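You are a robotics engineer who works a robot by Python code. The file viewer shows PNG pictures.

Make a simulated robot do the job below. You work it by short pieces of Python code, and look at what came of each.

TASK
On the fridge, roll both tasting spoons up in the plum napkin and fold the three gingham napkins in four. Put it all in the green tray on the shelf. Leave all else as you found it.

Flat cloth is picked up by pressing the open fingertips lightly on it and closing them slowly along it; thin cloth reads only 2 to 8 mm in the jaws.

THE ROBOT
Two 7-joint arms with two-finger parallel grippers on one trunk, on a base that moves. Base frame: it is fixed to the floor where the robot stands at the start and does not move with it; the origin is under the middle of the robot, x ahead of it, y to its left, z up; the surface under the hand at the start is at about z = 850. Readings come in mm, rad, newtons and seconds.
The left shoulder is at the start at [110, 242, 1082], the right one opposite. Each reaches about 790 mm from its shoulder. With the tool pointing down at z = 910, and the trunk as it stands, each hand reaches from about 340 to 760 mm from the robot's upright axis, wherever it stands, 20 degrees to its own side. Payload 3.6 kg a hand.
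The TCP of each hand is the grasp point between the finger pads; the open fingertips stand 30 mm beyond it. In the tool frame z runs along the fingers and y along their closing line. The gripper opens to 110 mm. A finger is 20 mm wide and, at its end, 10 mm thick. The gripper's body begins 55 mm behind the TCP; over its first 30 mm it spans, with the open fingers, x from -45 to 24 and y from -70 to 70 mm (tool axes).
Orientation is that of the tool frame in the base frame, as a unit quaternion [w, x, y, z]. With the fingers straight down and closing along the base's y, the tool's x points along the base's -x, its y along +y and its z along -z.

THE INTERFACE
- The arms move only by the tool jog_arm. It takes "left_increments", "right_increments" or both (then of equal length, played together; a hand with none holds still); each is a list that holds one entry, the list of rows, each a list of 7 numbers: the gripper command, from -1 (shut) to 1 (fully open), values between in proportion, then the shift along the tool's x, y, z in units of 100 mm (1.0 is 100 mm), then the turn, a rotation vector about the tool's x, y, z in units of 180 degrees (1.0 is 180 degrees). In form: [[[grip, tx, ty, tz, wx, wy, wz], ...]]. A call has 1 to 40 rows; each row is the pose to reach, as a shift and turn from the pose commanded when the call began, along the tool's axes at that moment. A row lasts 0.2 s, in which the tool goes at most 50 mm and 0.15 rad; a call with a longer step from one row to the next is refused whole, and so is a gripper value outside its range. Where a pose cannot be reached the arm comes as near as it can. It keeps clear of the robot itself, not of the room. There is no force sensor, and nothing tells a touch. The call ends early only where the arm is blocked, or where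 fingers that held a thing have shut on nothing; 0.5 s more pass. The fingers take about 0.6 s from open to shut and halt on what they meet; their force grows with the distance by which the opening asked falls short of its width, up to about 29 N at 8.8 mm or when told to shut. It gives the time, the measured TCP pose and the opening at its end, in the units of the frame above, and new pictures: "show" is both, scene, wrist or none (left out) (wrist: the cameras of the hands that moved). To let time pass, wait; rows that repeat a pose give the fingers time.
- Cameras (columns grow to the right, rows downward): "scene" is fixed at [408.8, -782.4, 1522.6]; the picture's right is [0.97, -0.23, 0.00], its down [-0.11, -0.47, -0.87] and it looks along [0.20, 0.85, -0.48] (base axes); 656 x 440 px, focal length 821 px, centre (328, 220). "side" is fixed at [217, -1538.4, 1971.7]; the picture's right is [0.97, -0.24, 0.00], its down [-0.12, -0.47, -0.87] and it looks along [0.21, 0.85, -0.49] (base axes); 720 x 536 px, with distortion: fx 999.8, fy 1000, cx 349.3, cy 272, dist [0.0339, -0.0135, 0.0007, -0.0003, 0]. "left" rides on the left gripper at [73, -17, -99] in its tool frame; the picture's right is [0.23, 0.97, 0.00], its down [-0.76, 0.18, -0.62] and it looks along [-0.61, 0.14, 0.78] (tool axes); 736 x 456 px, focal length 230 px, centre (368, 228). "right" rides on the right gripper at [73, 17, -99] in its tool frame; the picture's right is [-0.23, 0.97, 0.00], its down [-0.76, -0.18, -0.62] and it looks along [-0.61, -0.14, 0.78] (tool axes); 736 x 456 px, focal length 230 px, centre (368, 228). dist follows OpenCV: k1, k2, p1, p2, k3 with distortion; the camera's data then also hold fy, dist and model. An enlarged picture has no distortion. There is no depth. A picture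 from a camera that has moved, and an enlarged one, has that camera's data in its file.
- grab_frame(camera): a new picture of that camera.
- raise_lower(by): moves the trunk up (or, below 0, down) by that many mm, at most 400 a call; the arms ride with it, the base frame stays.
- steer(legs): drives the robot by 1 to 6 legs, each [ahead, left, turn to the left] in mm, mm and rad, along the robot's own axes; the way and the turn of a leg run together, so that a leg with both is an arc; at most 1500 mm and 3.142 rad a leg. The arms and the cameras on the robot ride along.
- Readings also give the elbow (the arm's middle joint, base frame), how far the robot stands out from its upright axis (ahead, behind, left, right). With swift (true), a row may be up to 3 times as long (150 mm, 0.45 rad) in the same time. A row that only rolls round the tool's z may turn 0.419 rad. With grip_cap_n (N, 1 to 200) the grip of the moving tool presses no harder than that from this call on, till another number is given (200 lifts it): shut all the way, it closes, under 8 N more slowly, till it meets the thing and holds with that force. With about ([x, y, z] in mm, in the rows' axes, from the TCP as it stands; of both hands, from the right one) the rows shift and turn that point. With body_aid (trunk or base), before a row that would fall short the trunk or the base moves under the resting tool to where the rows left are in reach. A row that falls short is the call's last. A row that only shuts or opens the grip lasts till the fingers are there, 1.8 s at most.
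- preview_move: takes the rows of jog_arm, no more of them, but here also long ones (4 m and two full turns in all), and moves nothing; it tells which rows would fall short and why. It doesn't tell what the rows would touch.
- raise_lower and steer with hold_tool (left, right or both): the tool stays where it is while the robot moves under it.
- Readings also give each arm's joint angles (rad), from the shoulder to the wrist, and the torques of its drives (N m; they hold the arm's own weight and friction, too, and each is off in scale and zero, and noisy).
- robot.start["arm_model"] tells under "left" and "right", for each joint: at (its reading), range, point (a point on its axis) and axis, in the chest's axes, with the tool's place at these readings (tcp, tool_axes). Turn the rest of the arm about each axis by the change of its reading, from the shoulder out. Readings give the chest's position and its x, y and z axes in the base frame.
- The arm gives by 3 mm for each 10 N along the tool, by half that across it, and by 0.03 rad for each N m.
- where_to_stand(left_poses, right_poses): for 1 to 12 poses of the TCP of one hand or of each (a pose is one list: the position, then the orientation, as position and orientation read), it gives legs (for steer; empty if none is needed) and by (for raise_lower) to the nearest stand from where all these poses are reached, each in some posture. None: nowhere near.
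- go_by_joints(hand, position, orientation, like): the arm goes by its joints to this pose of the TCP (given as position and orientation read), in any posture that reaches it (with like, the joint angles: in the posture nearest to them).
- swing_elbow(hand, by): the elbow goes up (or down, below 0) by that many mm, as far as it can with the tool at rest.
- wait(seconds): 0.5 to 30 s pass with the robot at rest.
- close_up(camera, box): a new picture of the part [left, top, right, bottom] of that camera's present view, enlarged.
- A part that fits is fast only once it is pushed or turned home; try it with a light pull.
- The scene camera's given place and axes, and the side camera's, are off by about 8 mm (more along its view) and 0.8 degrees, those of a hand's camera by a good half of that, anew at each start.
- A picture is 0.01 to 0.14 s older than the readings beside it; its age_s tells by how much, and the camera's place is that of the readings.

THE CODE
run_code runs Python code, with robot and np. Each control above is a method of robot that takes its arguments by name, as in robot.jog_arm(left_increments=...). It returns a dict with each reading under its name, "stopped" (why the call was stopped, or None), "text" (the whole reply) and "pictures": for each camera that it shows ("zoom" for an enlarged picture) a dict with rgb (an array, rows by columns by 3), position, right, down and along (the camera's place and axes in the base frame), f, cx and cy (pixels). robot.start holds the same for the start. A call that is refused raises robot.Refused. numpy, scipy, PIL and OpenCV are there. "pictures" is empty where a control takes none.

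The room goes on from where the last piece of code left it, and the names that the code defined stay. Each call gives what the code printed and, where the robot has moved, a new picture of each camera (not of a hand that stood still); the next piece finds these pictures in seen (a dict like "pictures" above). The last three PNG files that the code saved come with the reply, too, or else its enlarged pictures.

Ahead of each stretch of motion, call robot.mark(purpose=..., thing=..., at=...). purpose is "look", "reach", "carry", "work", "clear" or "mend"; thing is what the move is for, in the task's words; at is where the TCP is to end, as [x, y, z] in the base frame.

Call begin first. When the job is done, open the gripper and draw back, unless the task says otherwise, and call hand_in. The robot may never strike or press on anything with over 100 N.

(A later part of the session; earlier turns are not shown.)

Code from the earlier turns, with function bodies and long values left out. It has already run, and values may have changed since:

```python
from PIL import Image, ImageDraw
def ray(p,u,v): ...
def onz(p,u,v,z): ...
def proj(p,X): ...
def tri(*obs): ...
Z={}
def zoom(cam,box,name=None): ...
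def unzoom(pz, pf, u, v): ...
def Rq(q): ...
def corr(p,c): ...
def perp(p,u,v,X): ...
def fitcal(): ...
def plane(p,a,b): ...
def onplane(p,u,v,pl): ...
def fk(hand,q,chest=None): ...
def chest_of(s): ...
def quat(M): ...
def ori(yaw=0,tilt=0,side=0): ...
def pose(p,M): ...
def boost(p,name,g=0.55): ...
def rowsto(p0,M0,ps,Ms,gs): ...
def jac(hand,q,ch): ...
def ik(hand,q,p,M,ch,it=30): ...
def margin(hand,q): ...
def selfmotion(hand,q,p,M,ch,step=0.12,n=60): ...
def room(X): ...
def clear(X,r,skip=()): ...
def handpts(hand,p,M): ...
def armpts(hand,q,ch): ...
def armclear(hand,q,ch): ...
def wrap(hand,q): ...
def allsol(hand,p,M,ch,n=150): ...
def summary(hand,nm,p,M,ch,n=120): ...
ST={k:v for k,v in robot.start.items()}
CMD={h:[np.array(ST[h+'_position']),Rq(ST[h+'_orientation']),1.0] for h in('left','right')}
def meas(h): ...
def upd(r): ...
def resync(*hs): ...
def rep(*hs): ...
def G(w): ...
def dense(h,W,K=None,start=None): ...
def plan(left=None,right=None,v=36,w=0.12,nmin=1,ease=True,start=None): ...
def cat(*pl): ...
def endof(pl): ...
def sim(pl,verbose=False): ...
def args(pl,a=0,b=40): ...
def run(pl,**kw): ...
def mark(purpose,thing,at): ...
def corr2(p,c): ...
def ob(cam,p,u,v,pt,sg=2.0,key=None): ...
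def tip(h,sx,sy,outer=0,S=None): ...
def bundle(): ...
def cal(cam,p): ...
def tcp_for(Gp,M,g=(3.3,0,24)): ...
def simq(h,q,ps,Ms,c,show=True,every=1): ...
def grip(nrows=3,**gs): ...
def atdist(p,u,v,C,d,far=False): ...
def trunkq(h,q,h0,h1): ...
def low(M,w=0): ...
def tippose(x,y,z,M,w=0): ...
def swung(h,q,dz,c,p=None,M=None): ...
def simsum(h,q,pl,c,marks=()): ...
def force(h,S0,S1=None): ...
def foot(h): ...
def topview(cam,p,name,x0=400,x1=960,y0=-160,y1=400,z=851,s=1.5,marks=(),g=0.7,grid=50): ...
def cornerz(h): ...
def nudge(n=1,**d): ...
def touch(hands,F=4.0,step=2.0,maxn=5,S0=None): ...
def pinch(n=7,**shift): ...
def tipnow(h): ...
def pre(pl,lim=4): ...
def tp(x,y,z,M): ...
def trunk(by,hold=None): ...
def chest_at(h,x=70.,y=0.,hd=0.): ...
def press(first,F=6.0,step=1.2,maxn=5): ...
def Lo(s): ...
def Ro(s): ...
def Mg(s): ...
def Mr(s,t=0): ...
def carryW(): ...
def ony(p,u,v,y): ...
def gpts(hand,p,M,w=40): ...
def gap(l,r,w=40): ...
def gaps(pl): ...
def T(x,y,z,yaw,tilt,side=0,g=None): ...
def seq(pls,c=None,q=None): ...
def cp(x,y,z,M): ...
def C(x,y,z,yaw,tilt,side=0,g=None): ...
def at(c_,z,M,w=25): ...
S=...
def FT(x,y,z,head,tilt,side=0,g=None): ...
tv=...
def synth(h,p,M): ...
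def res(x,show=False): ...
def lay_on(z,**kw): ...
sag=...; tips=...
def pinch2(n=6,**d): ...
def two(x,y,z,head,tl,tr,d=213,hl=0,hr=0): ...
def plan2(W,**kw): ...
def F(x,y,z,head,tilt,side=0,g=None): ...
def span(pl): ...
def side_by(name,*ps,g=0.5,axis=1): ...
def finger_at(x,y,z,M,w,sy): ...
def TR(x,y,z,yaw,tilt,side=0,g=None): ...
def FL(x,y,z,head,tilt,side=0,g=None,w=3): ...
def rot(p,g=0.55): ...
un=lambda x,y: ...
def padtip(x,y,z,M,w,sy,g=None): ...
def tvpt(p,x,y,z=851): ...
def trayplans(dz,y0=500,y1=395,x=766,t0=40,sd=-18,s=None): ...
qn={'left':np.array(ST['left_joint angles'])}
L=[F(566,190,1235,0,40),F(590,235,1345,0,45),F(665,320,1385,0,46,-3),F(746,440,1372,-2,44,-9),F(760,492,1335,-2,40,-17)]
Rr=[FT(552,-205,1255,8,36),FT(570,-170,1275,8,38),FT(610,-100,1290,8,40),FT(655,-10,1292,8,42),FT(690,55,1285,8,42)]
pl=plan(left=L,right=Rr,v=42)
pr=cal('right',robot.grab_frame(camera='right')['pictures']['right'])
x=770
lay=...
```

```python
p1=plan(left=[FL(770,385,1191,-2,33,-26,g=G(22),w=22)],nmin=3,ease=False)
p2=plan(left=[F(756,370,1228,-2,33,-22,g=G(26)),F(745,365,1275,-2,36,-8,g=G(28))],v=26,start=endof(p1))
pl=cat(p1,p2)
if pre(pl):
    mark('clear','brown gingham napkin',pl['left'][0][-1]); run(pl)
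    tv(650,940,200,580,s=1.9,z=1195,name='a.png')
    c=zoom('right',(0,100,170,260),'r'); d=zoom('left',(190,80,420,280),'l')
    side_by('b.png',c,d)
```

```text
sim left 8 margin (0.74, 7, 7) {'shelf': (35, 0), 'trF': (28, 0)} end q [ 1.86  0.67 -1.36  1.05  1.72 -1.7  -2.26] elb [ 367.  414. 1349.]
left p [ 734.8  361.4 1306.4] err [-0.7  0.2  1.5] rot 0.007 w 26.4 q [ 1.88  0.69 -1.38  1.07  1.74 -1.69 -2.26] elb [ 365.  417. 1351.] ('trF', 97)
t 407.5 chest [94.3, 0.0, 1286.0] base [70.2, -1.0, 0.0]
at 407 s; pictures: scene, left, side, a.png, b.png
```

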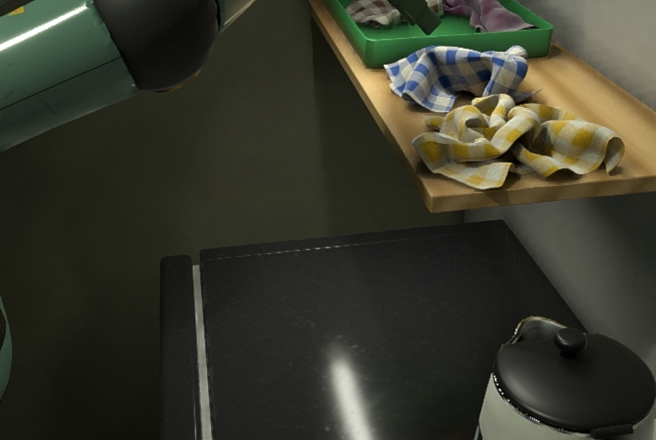

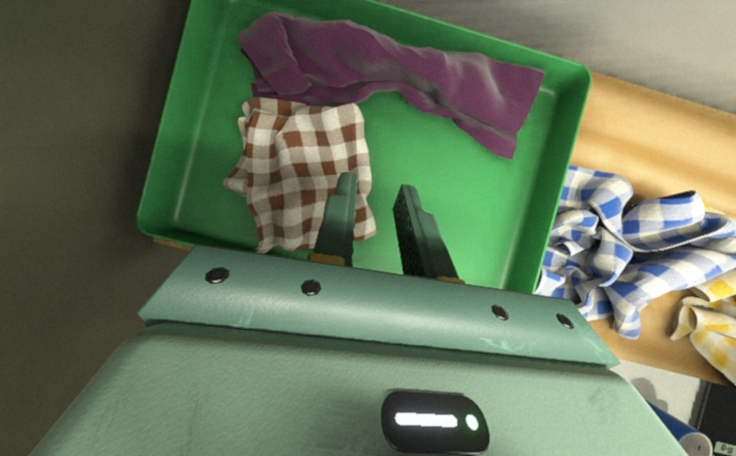

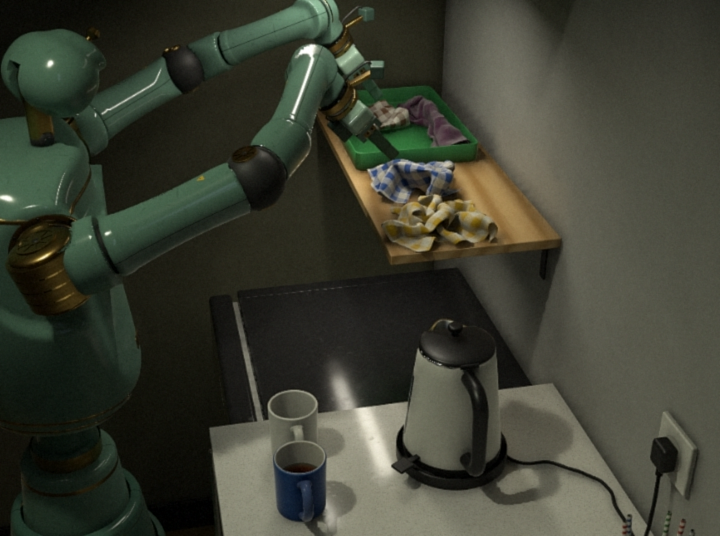

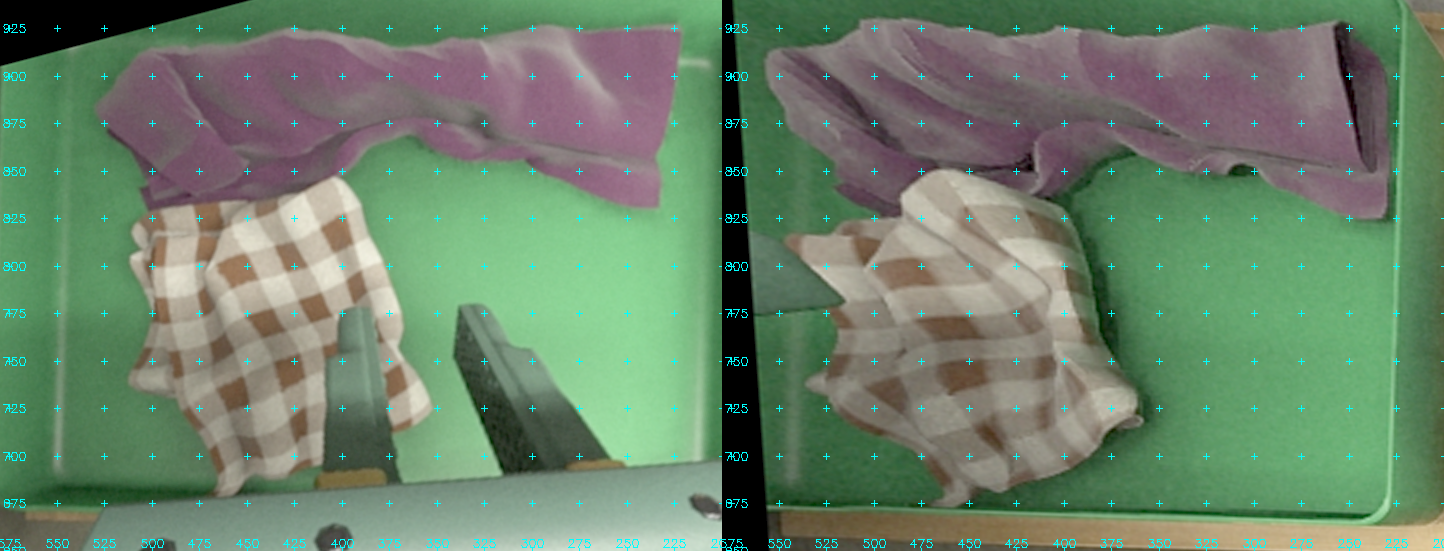

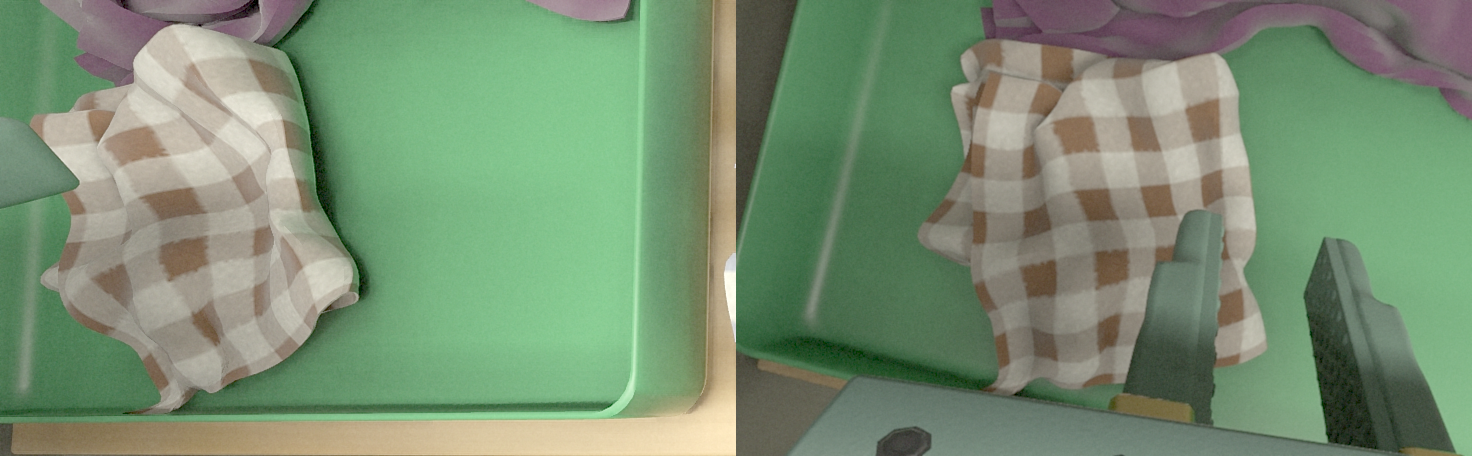

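```python
pr=cal('right',Z['r']); pl_=cal('left',Z['l'])
for n,a,b in[('C',(130,412),(244,392)),('D',(42,278),(184,238)),('E',(32,119),(248,70)),('top',(137,150),(342,135)),('top2',(168,206),(360,205)),('top3',(184,257),(375,268)),('N',(355,292),(528,345)),('far',(170,27),(480,56)),('sq',(203,328),(372,337))]:
    print(n,tri((pr,*a),(pl_,*b)))
d=zoom('left',(210,150,330,265),'l2'); c=zoom('side',(350,85,430,140),'s')
side_by('b.png',d,c)
```

```text
C (array([ 676.393,  470.287, 1198.942]), [2.4, 2.4])
D (array([ 735.611,  502.732, 1209.365]), [2.0, 2.0])
E (array([ 801.045,  484.393, 1223.108]), [4.0, 4.0])
top (array([ 788.521,  448.512, 1212.42 ]), [4.1, 4.1])
top2 (array([ 763.831,  436.404, 1208.987]), [3.6, 3.6])
top3 (array([ 740.359,  424.441, 1210.018]), [3.1, 3.1])
N (array([ 723.239,  354.761, 1198.637]), [3.3, 3.3])
far (array([ 824.429,  398.679, 1231.24 ]), [3.2, 3.2])
sq (array([ 711.347,  420.528, 1205.472]), [3.7, 3.7])
at 407 s; pictures: b.png
```

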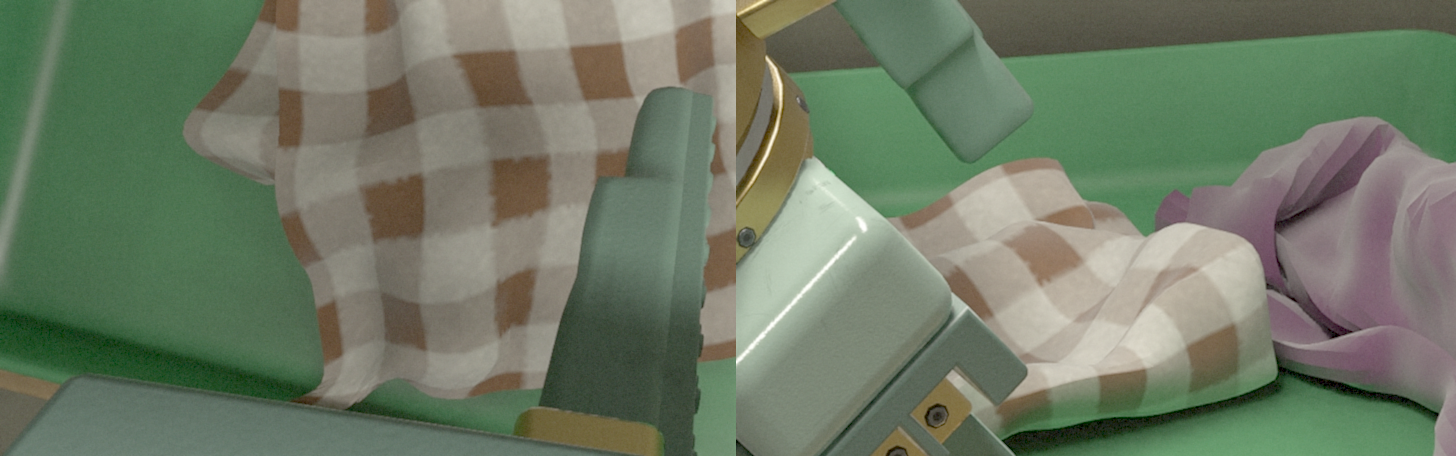

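```python
pl=plan(left=[F(770,400,1270,2,37,-3,g=G(50)),F(797,438,1240,7,38,0,g=G(68)),F(802,443,1212,8,38,0,g=G(68))],v=30)
p2=plan(left=[F(803,444,1188,8,38,0,g=G(68))],v=10,start=endof(pl)); pl=cat(pl,p2)
if pre(pl):
    mark('work','brown gingham napkin',pl['left'][0][-1]); run(pl); sag()
    tv(650,940,200,580,s=1.9,z=1195,name='a.png')
```

```text
sim left 10 margin (0.22, 7, 4) {'trF': (31, 9)} end q [ 1.73  0.52 -1.32  0.43  1.66 -1.3  -2.73] elb [ 397.  371. 1318.]
left p [ 791.   442.4 1221.4] err [-1.5 -0.1  3.6] rot 0.008 w 67.3 q [ 1.72  0.54 -1.27  0.48  1.63 -1.32 -2.71] elb [ 394.  377. 1316.] ('trF', 31)
t 409.8 chest [93.3, 0.1, 1286.2] base [70.2, -1.0, 0.0]
left cmd 1188.0 meas 1191.7
right cmd 1278.3 meas 1281.5
at 410 s; pictures: scene, left, side, a.png
```

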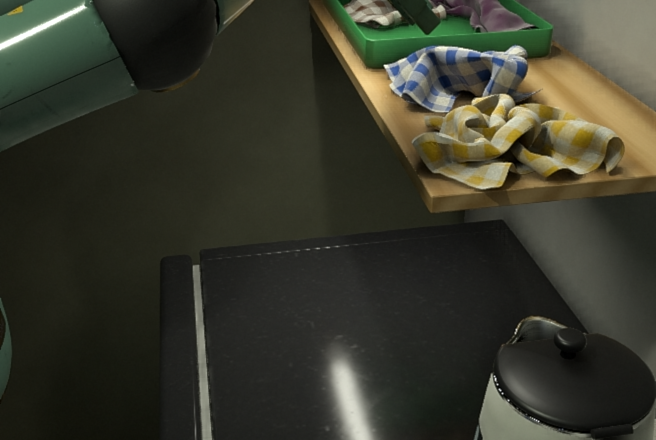

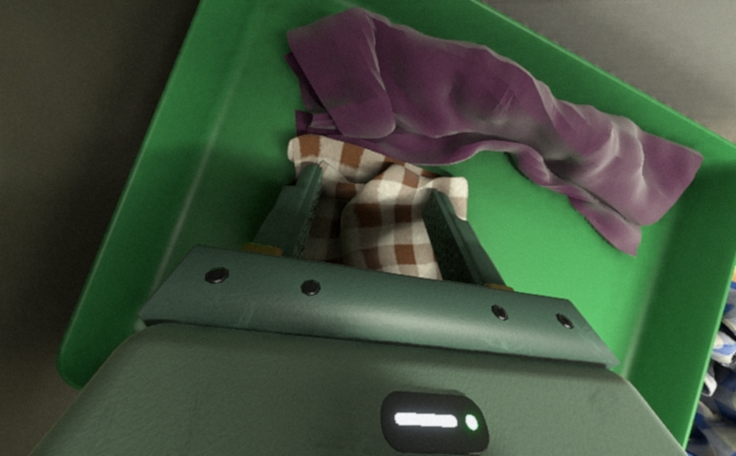

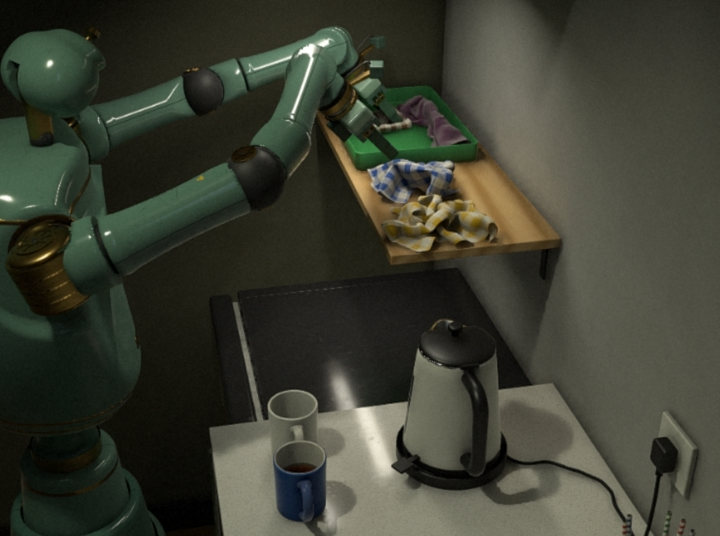

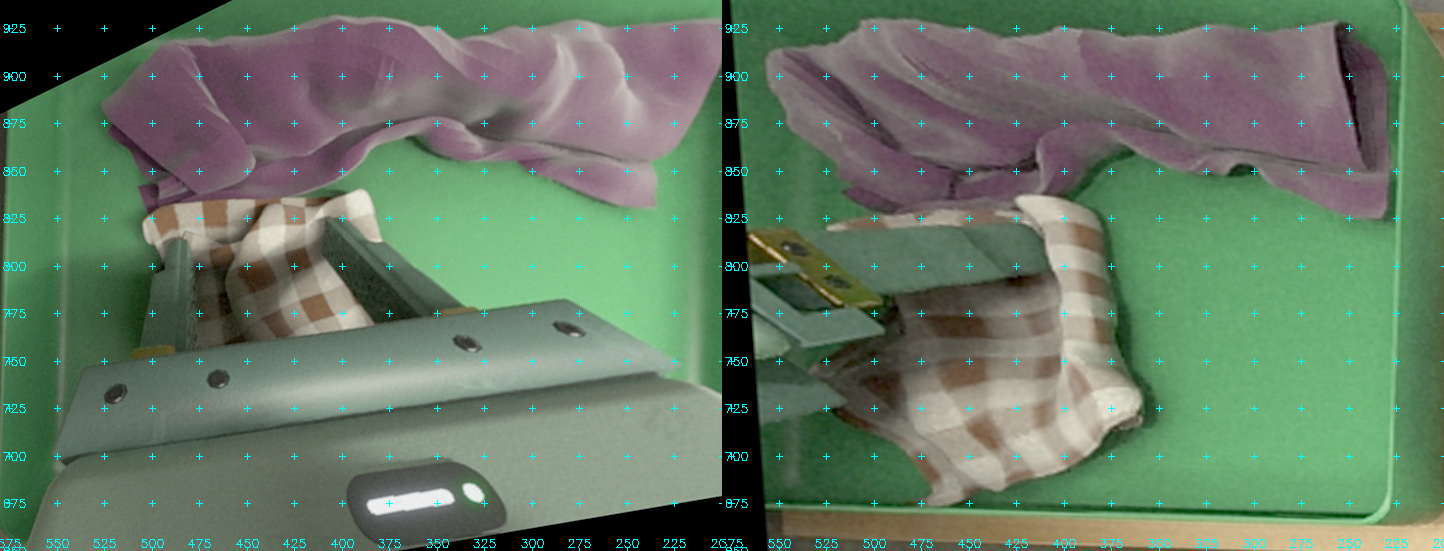

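```python
p1=plan(left=[F(798,460,1188,2,38,0,g=G(68)),F(792,474,1188,-3,38,0,g=G(68))],v=8)
p2=plan(left=[F(780,468,1225,-2,38,0,g=G(66)),F(750,420,1280,0,38,0,g=G(40))],v=28,start=endof(p1))
pl=cat(p1,p2)
if pre(pl):
    run(pl)
    tv(650,940,200,580,s=1.9,z=1198,name='a.png')
    c=zoom('right',(0,100,170,260),'r'); d=zoom('left',(210,80,440,280),'l')
    side_by('b.png',c,d)
```

```text
sim left 12 margin (-0.2, 7, 4) {'wallL': (20, 5), 'trF': (25, 5), 'trL': (22, 5)} end q [ 1.59  0.56 -0.52  0.88  1.37 -1.93 -2.53] elb [ 385.  396. 1296.]
preview: left hand would fall short: row 5, 6, 7 (row 5: joint 7 at its end (1 is at the shoulder); short by 6.0 mm and 0.035 rad; another posture of the arm reaches the last pose; with body_aid the robot looks for a place from which the rows are in reach)
NOT RUN
at 410 s; pictures: scene, side
```

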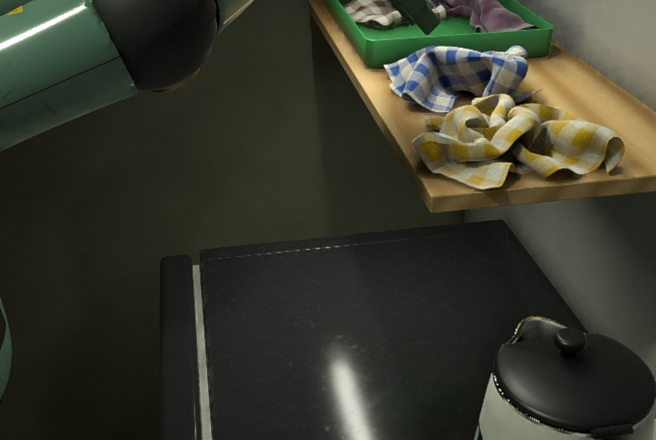

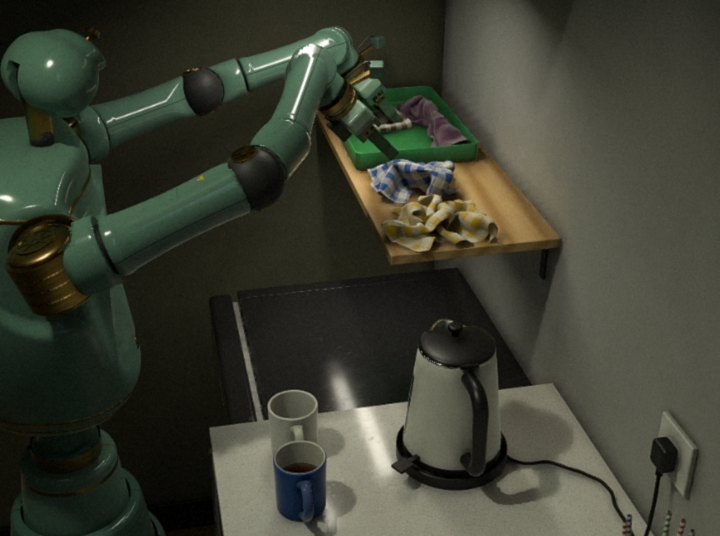

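```python
for hd,tl in((2,42),(0,43),(3,40)):
    p1=plan(left=[F(797,459,1188,(8+hd)/2,(38+tl)/2,0,g=G(68)),F(791,472,1188,hd,tl,0,g=G(68))],v=8)
    p2=plan(left=[F(777,466,1225,hd,tl,0,g=G(66)),F(748,415,1280,2,40,0,g=G(40))],v=28,start=endof(p1))
    pl=cat(p1,p2)
    if pre(pl): break
else: pl=None
if pl:
    print(hd,tl); run(pl)
    tv(650,940,200,580,s=1.9,z=1198,name='a.png')
    c=zoom('right',(0,100,170,260),'r'); d=zoom('left',(210,80,440,280),'l')
    side_by('b.png',c,d)
```

```text
sim left 12 margin (0.16, 7, 5) {'wallL': (26, 5), 'trF': (19, 5), 'trL': (25, 5)} end q [ 1.83  0.77 -1.27  0.99  1.74 -1.58 -2.44] elb [ 351.  438. 1338.]
2 42
left p [ 735.   415.2 1310.1] err [-1.4  0.6  0.7] rot 0.008 w 40.3 q [ 1.85  0.79 -1.32  1.01  1.76 -1.55 -2.44] elb [ 347.  443. 1341.] ('wallL', 79)
t 412.8 chest [93.8, 0.4, 1286.5] base [70.3, -1.0, 0.0]
at 413 s; pictures: scene, left, side, a.png, b.png
```

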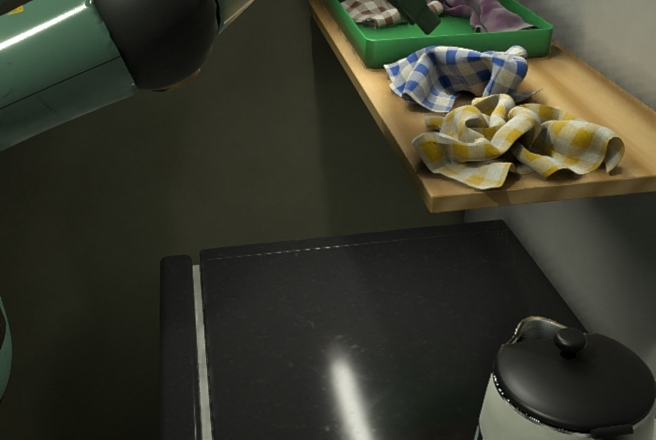

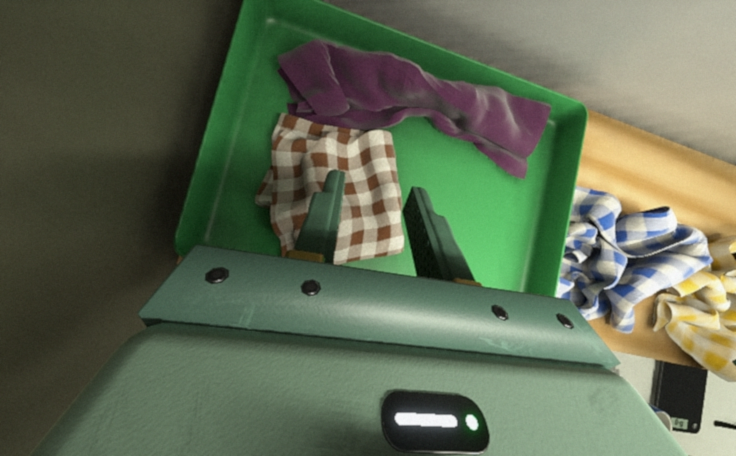

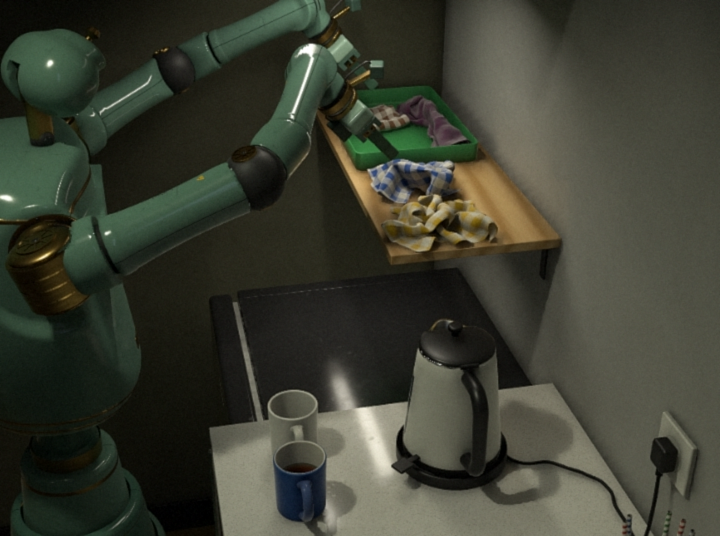

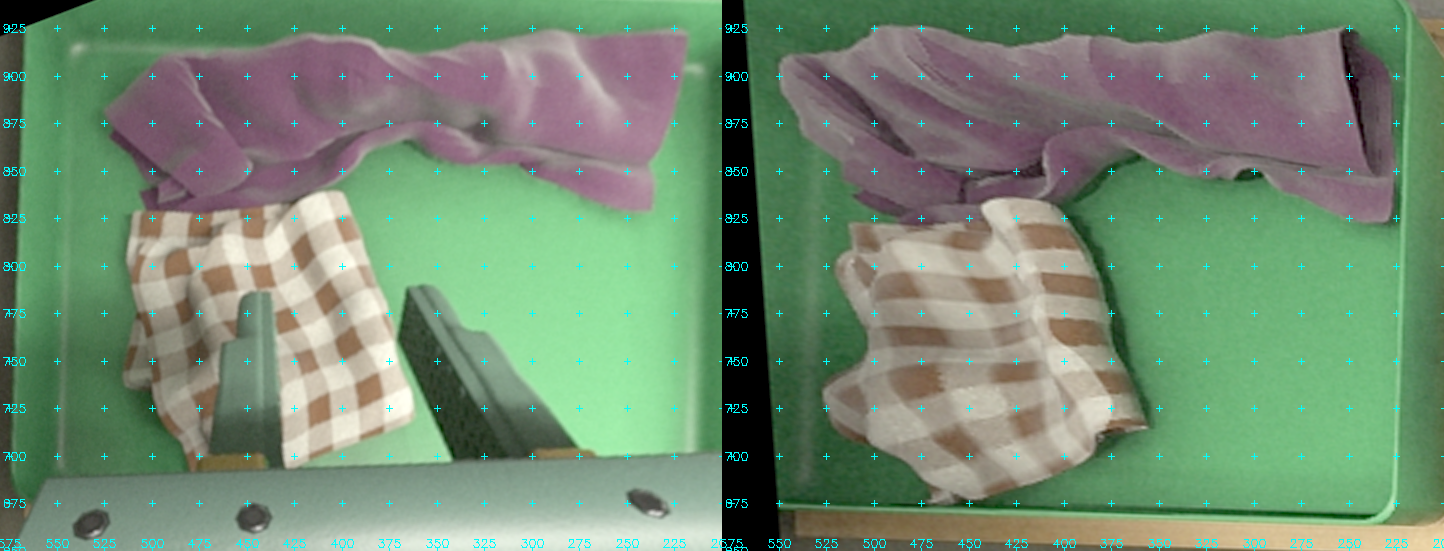

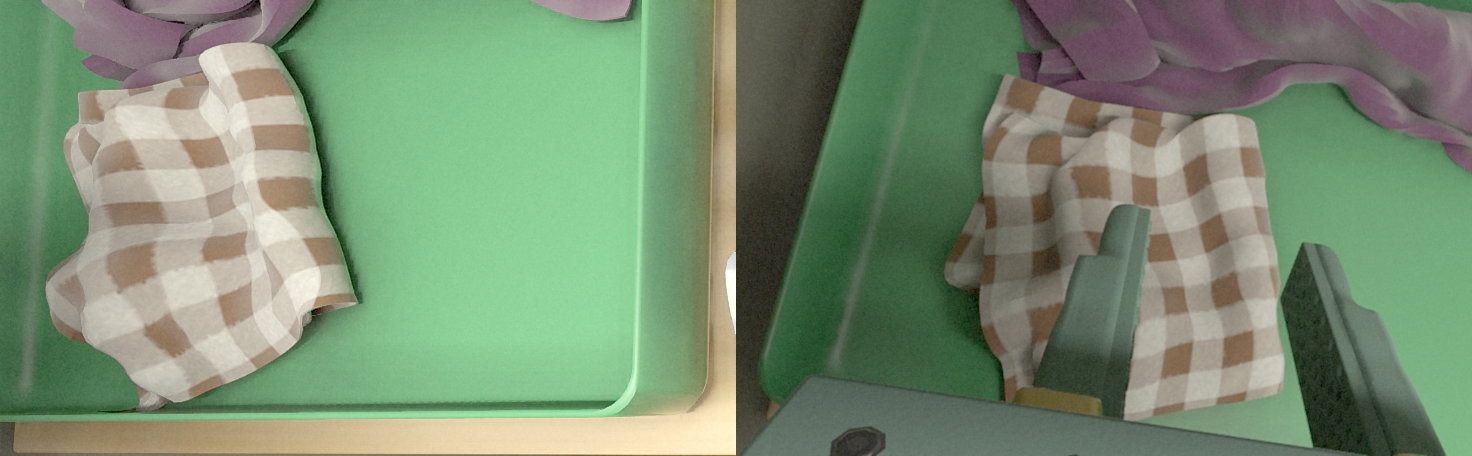

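```python
c=zoom('side',(350,85,430,140),'s'); d=zoom('scene',(330,0,450,50),'sc')
side_by('b.png',c,d)
pr=cal('right',Z['r']); pl_=cal('left',Z['l'])
for n,a,b in[('sq1',(137,268),(306,305)),('sq2',(233,305),(442,363)),('sq3',(222,248),(438,300)),('far',(215,48),(490,115)),('D',(52,310),(212,275)),('sq4',(140,154),(356,183))]:
    print(n,tri((pr,*a),(pl_,*b)))
```

```text
sq1 (array([ 736.601,  473.559, 1198.283]), [1.4, 1.4])
sq2 (array([ 719.935,  412.226, 1202.445]), [2.9, 2.9])
sq3 (array([ 745.768,  419.722, 1202.399]), [3.6, 3.6])
far (array([ 828.727,  414.831, 1210.161]), [2.7, 2.7])
D (array([ 729.971,  512.959, 1202.222]), [9.1, 9.1])
sq4 (array([ 788.627,  464.005, 1203.877]), [1.6, 1.6])
at 413 s; pictures: b.png
```

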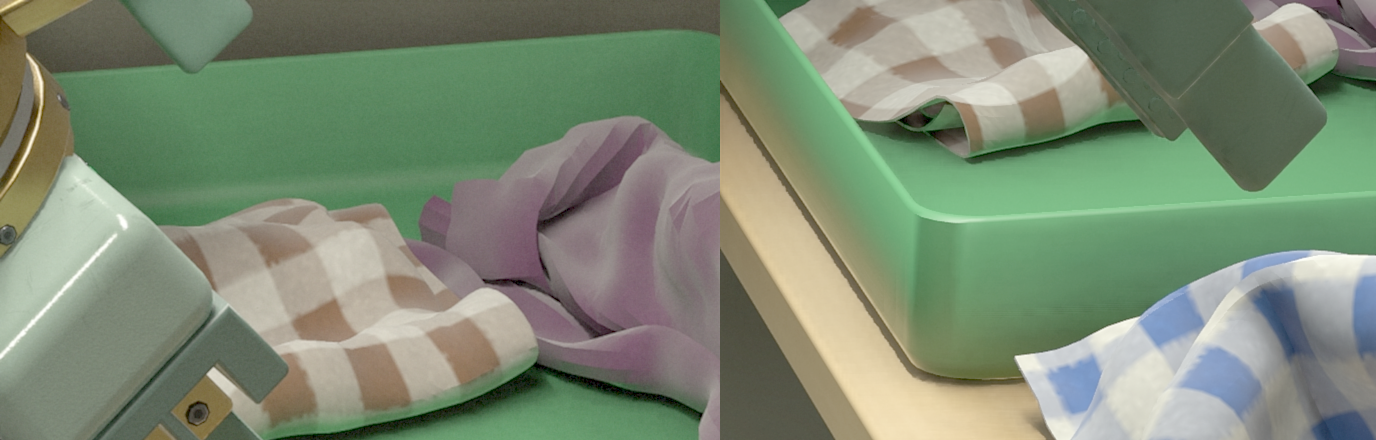

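```python
def sv(p,name,g=0.7): Image.fromarray((255*(p['rgb']/255.)**g).astype(np.uint8)).save(name)
a=zoom('right',(245,55,410,150),'r1'); b=zoom('right',(245,140,410,240),'r2')
Image.fromarray((255*(np.vstack([a['rgb'],b['rgb']])/255.)**0.7).astype(np.uint8)).resize((1104,1368),Image.LANCZOS).save('a.png')
c=zoom('scene',(375,35,545,125),'sc'); d=zoom('left',(545,175,725,345),'l')
side_by('b.png',c,d)
tv(650,880,-20,220,s=3,z=1200,name='c.png')
```

```text
at 413 s; pictures: a.png, b.png, c.png
```

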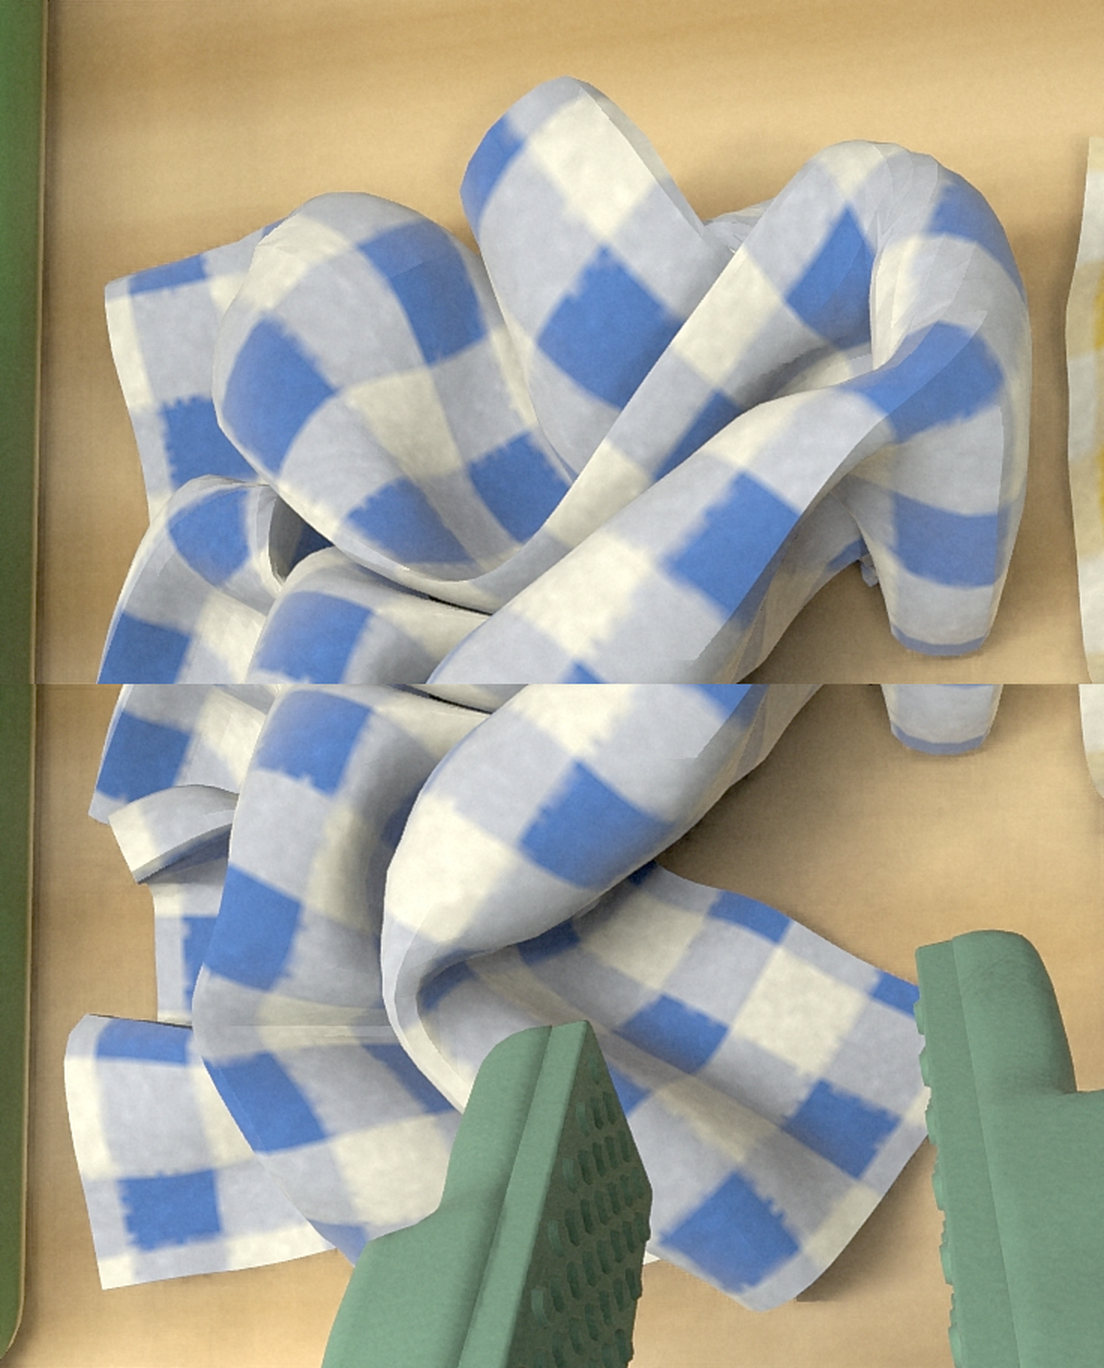

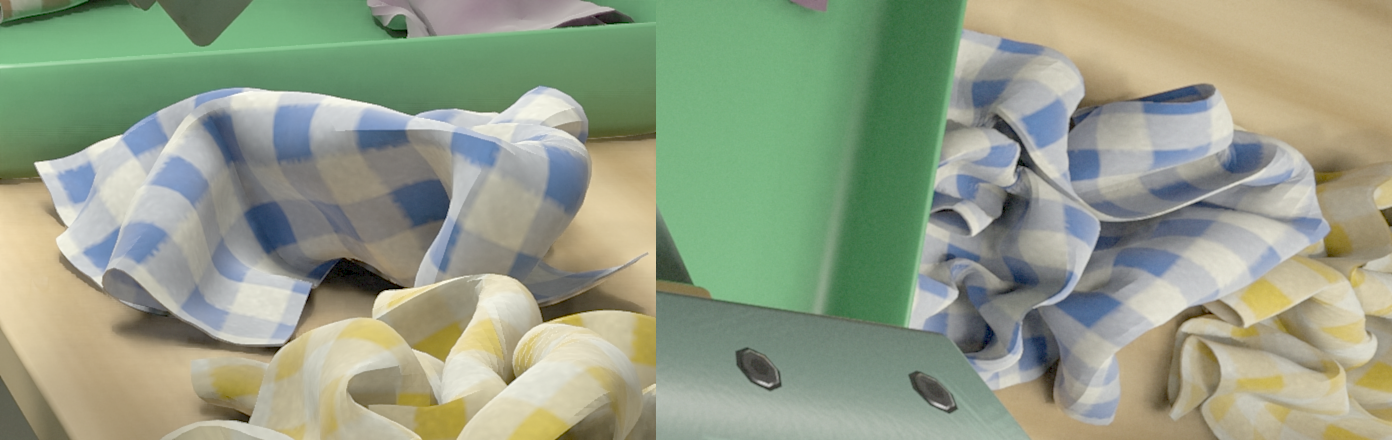

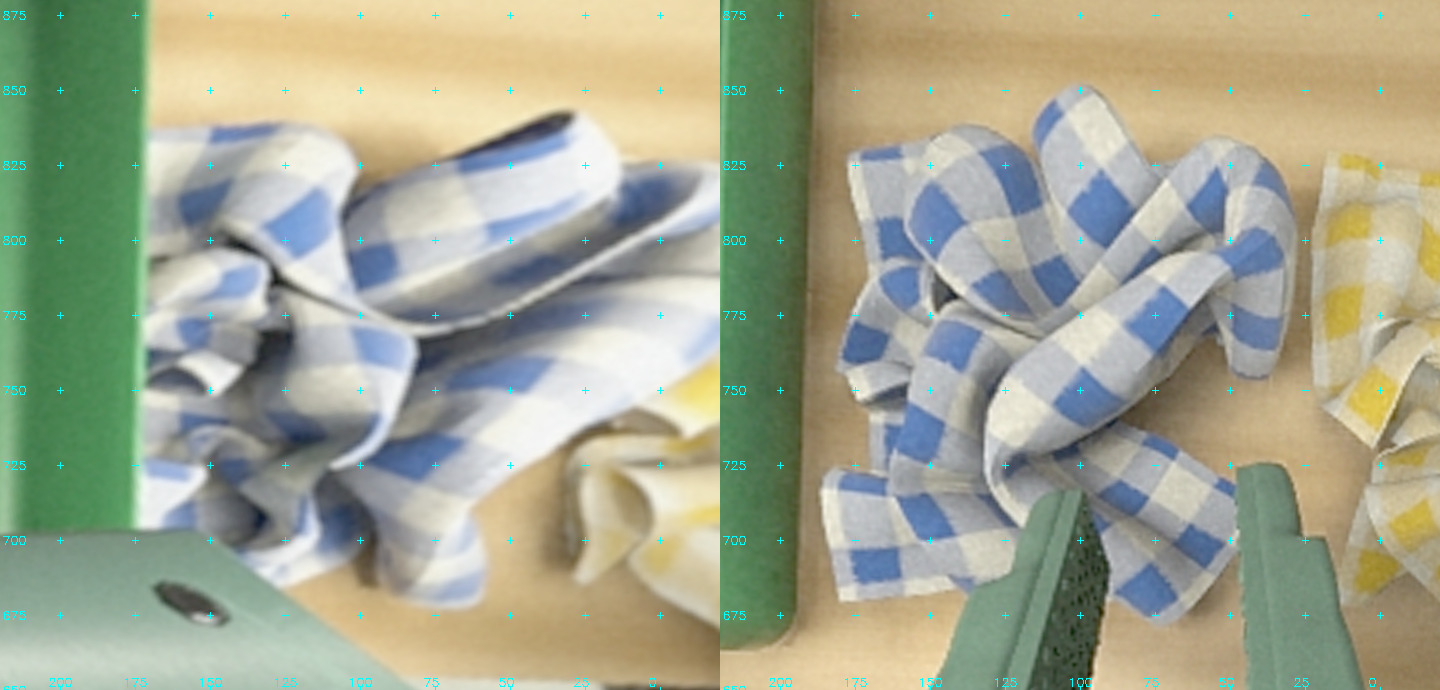

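```python
pl=plan(left=[F(725,330,1285,0,38,0,g=G(30)),F(695,220,1270,-6,36,0,g=G(22)),F(684,166,1240,-8,35,0,g=G(20))],
        right=[F(688,48,1272,15,40,0,g=G(28)),F(690,42,1255,28,37,0,g=G(26)),F(694,40,1238,36,35,0,g=G(24))],v=36)
print(gaps(pl))
if pre(pl):
    mark('reach','blue gingham napkin',pl['left'][0][-1]); run(pl)
    tv(640,780,0,210,s=3.6,z=1190,name='a.png'); tips('b.png',box=(270,100,490,260),g=0.8)
```

```text
19.3
sim left 9 margin (0.63, 7, 0) {} end q [ 1.86  0.59 -1.44  1.5   1.81 -1.67 -1.85] elb [ 382.  391. 1348.]
sim right 9 margin (0.41, 2, 0) {} end q [ 1.82  0.1  -1.38  1.06 -2.17  1.5  -0.08] elb [ 421. -244. 1346.]
left p [ 672.8  167.3 1270.7] err [-2.3  0.   0.4] rot 0.004 w 21.1 q [ 1.86  0.6  -1.44  1.52  1.8  -1.68 -1.84] elb [ 381.  393. 1347.] ('trF', 87)
right p [ 686.2   34.4 1270.7] err [-0.5 -0.3  2.4] rot 0.006 w 25.1 q [ 1.83  0.1  -1.38  1.07 -2.16  1.5  -0.07] elb [ 420. -246. 1347.] ('shelf', 108)
t 415.1 chest [93.9, -0.0, 1286.7] base [70.2, -1.0, 0.0]
at 415 s; pictures: scene, right, left, side, a.png, b.png
```

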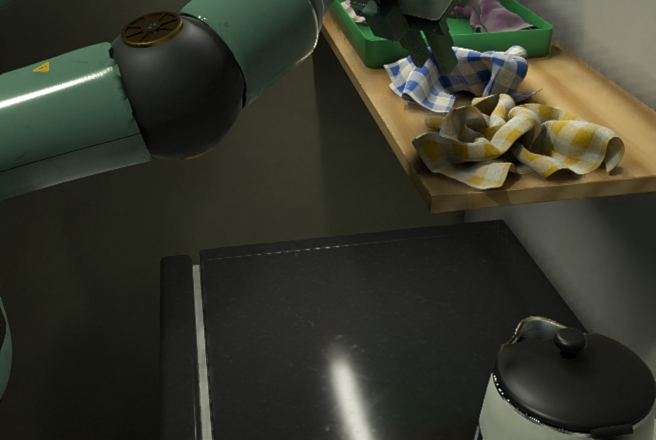

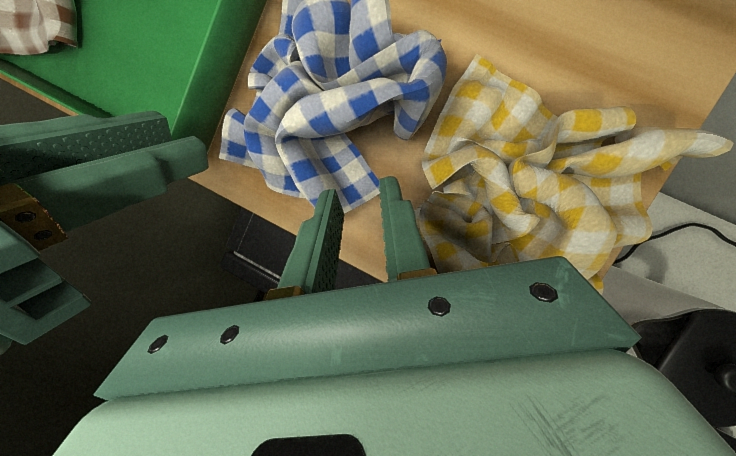

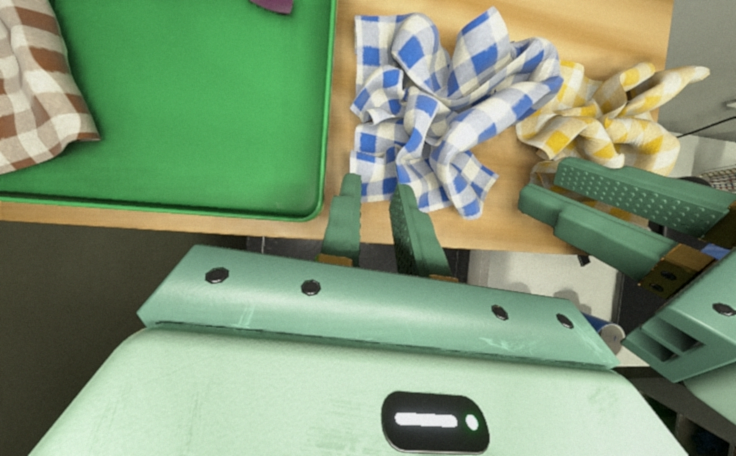

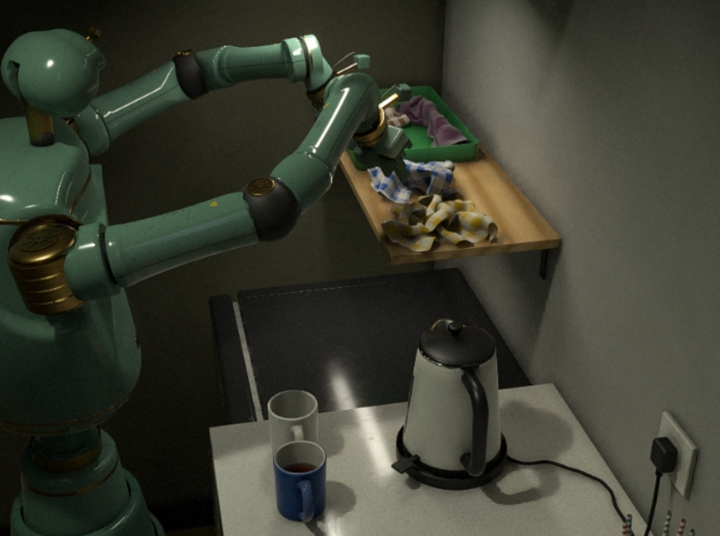

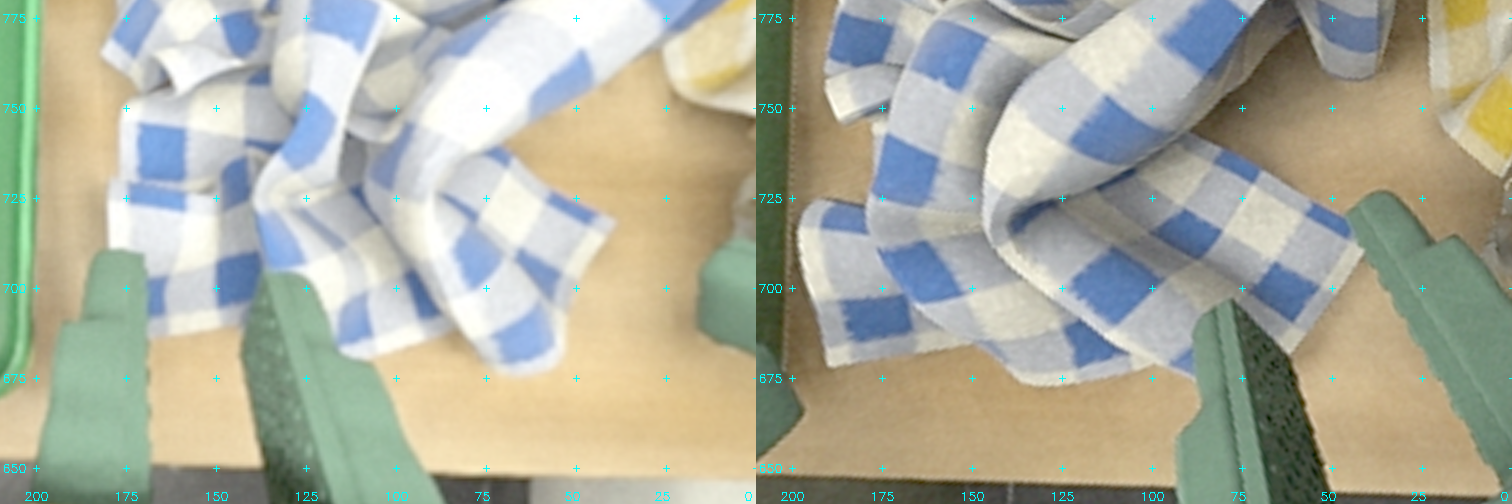

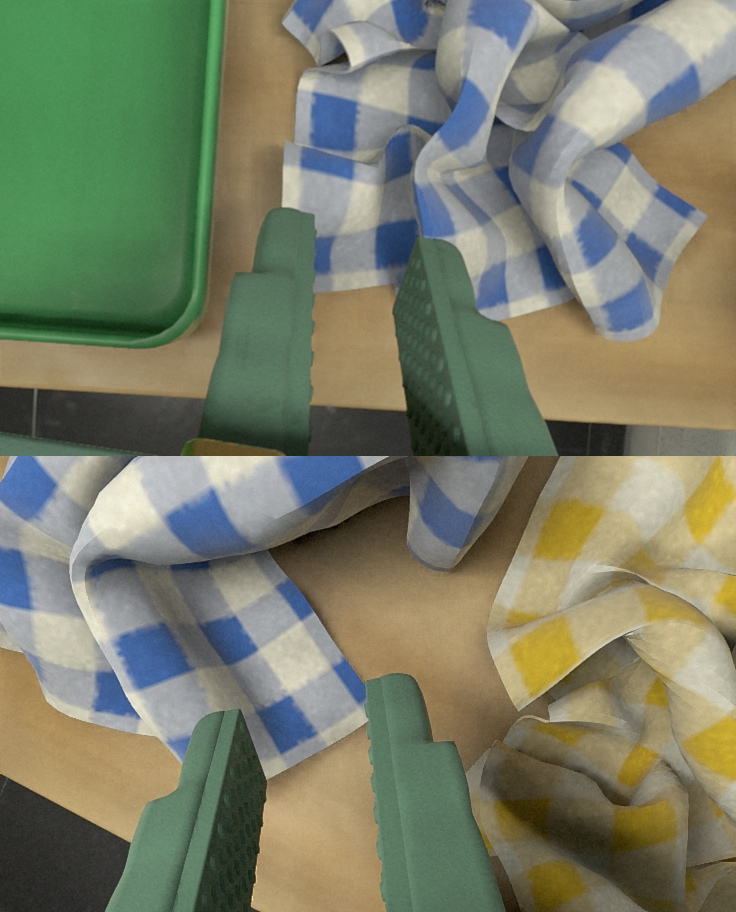

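```python
r2=cal('right',Z['r2']); sc=cal('scene',Z['sc']); tl=cal('left',Z['tleft']); tr=cal('right',Z['tright']); R0=cal('right',S['right'])
print('A',tri((r2,69.3,402.7),(sc,36,162)),tri((r2,69.3,402.7),(R0,219,158)))
print('Aleftfar',tri((r2,55,222),(tl,287,142)))
print('B',tri((tl,706,214),(sc,310,281)),tri((tl,706,214),(sc,292,343)))
print('Bsq',tri((tl,645,262),(tr,283,272)),tri((tl,645,262),(r2,560,297)))
print('arch',tri((tl,625,335),(r2,508,416)))
print('Asq2',tri((tl,325,160),(r2,95,235)))
```

```text
A (array([ 682.009,  178.86 , 1199.699]), [2.5, 2.5]) (array([ 679.602,  177.446, 1203.891]), [0.4, 0.4])
Aleftfar (array([ 724.376,  179.8  , 1205.103]), [2.1, 2.1])
B (array([ 722.302,   44.783, 1200.863]), [5.6, 5.6]) (array([ 720.138,   36.997, 1187.052]), [0.4, 0.4])
Bsq (array([ 699.563,   62.88 , 1195.074]), [1.8, 1.8]) (array([ 700.363,   61.563, 1192.329]), [1.3, 1.3])
arch (array([ 674.667,   72.822, 1202.301]), [3.0, 3.0])
Asq2 (array([ 720.235,  169.046, 1205.916]), [2.0, 2.0])
at 415 s; pictures: none, as the robot has not moved
```

```python
pl=plan(left=[F(692,159,1215,-6,35,0,g=G(21)),F(696,158,1187,-5,35,0,g=G(21))],right=[F(703,57,1215,48,35,0,g=G(22)),F(707,62,1187,52,35,0,g=G(21))],v=16)
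print(gaps(pl))
if pre(pl):
    mark('reach','blue gingham napkin',pl['left'][0][-1]); run(pl); sag()
    tips('b.png',box=(290,125,470,245),g=0.8)
```

```text
7.5
sim left 6 margin (0.96, 2, 4) {'trF': (41, 5), 'trR': (42, 5)} end q [ 1.77  0.56 -1.47  1.5   1.67 -1.6  -1.79] elb [ 391.  383. 1322.]
sim right 6 margin (0.43, 2, 5) {} end q [ 1.71  0.03 -1.34  0.87 -2.03  1.4  -0.47] elb [ 425. -221. 1313.]
left p [ 685.3  159.  1218.6] err [-1.7  0.2  1.3] rot 0.007 w 21.1 q [ 1.76  0.56 -1.47  1.51  1.67 -1.6  -1.79] elb [ 390.  384. 1322.] ('trF', 43)
right p [ 700.    54.5 1221.1] err [-1.4 -0.4  3.8] rot 0.008 w 21.1 q [ 1.72  0.04 -1.34  0.88 -2.02  1.4  -0.46] elb [ 425. -224. 1315.] ('shelf', 58)
t 417.2 chest [93.7, -0.0, 1286.7] base [70.3, -1.0, 0.0]
left cmd 1187.0 meas 1188.3
right cmd 1187.0 meas 1190.8
at 417 s; pictures: scene, right, left, side, b.png
```

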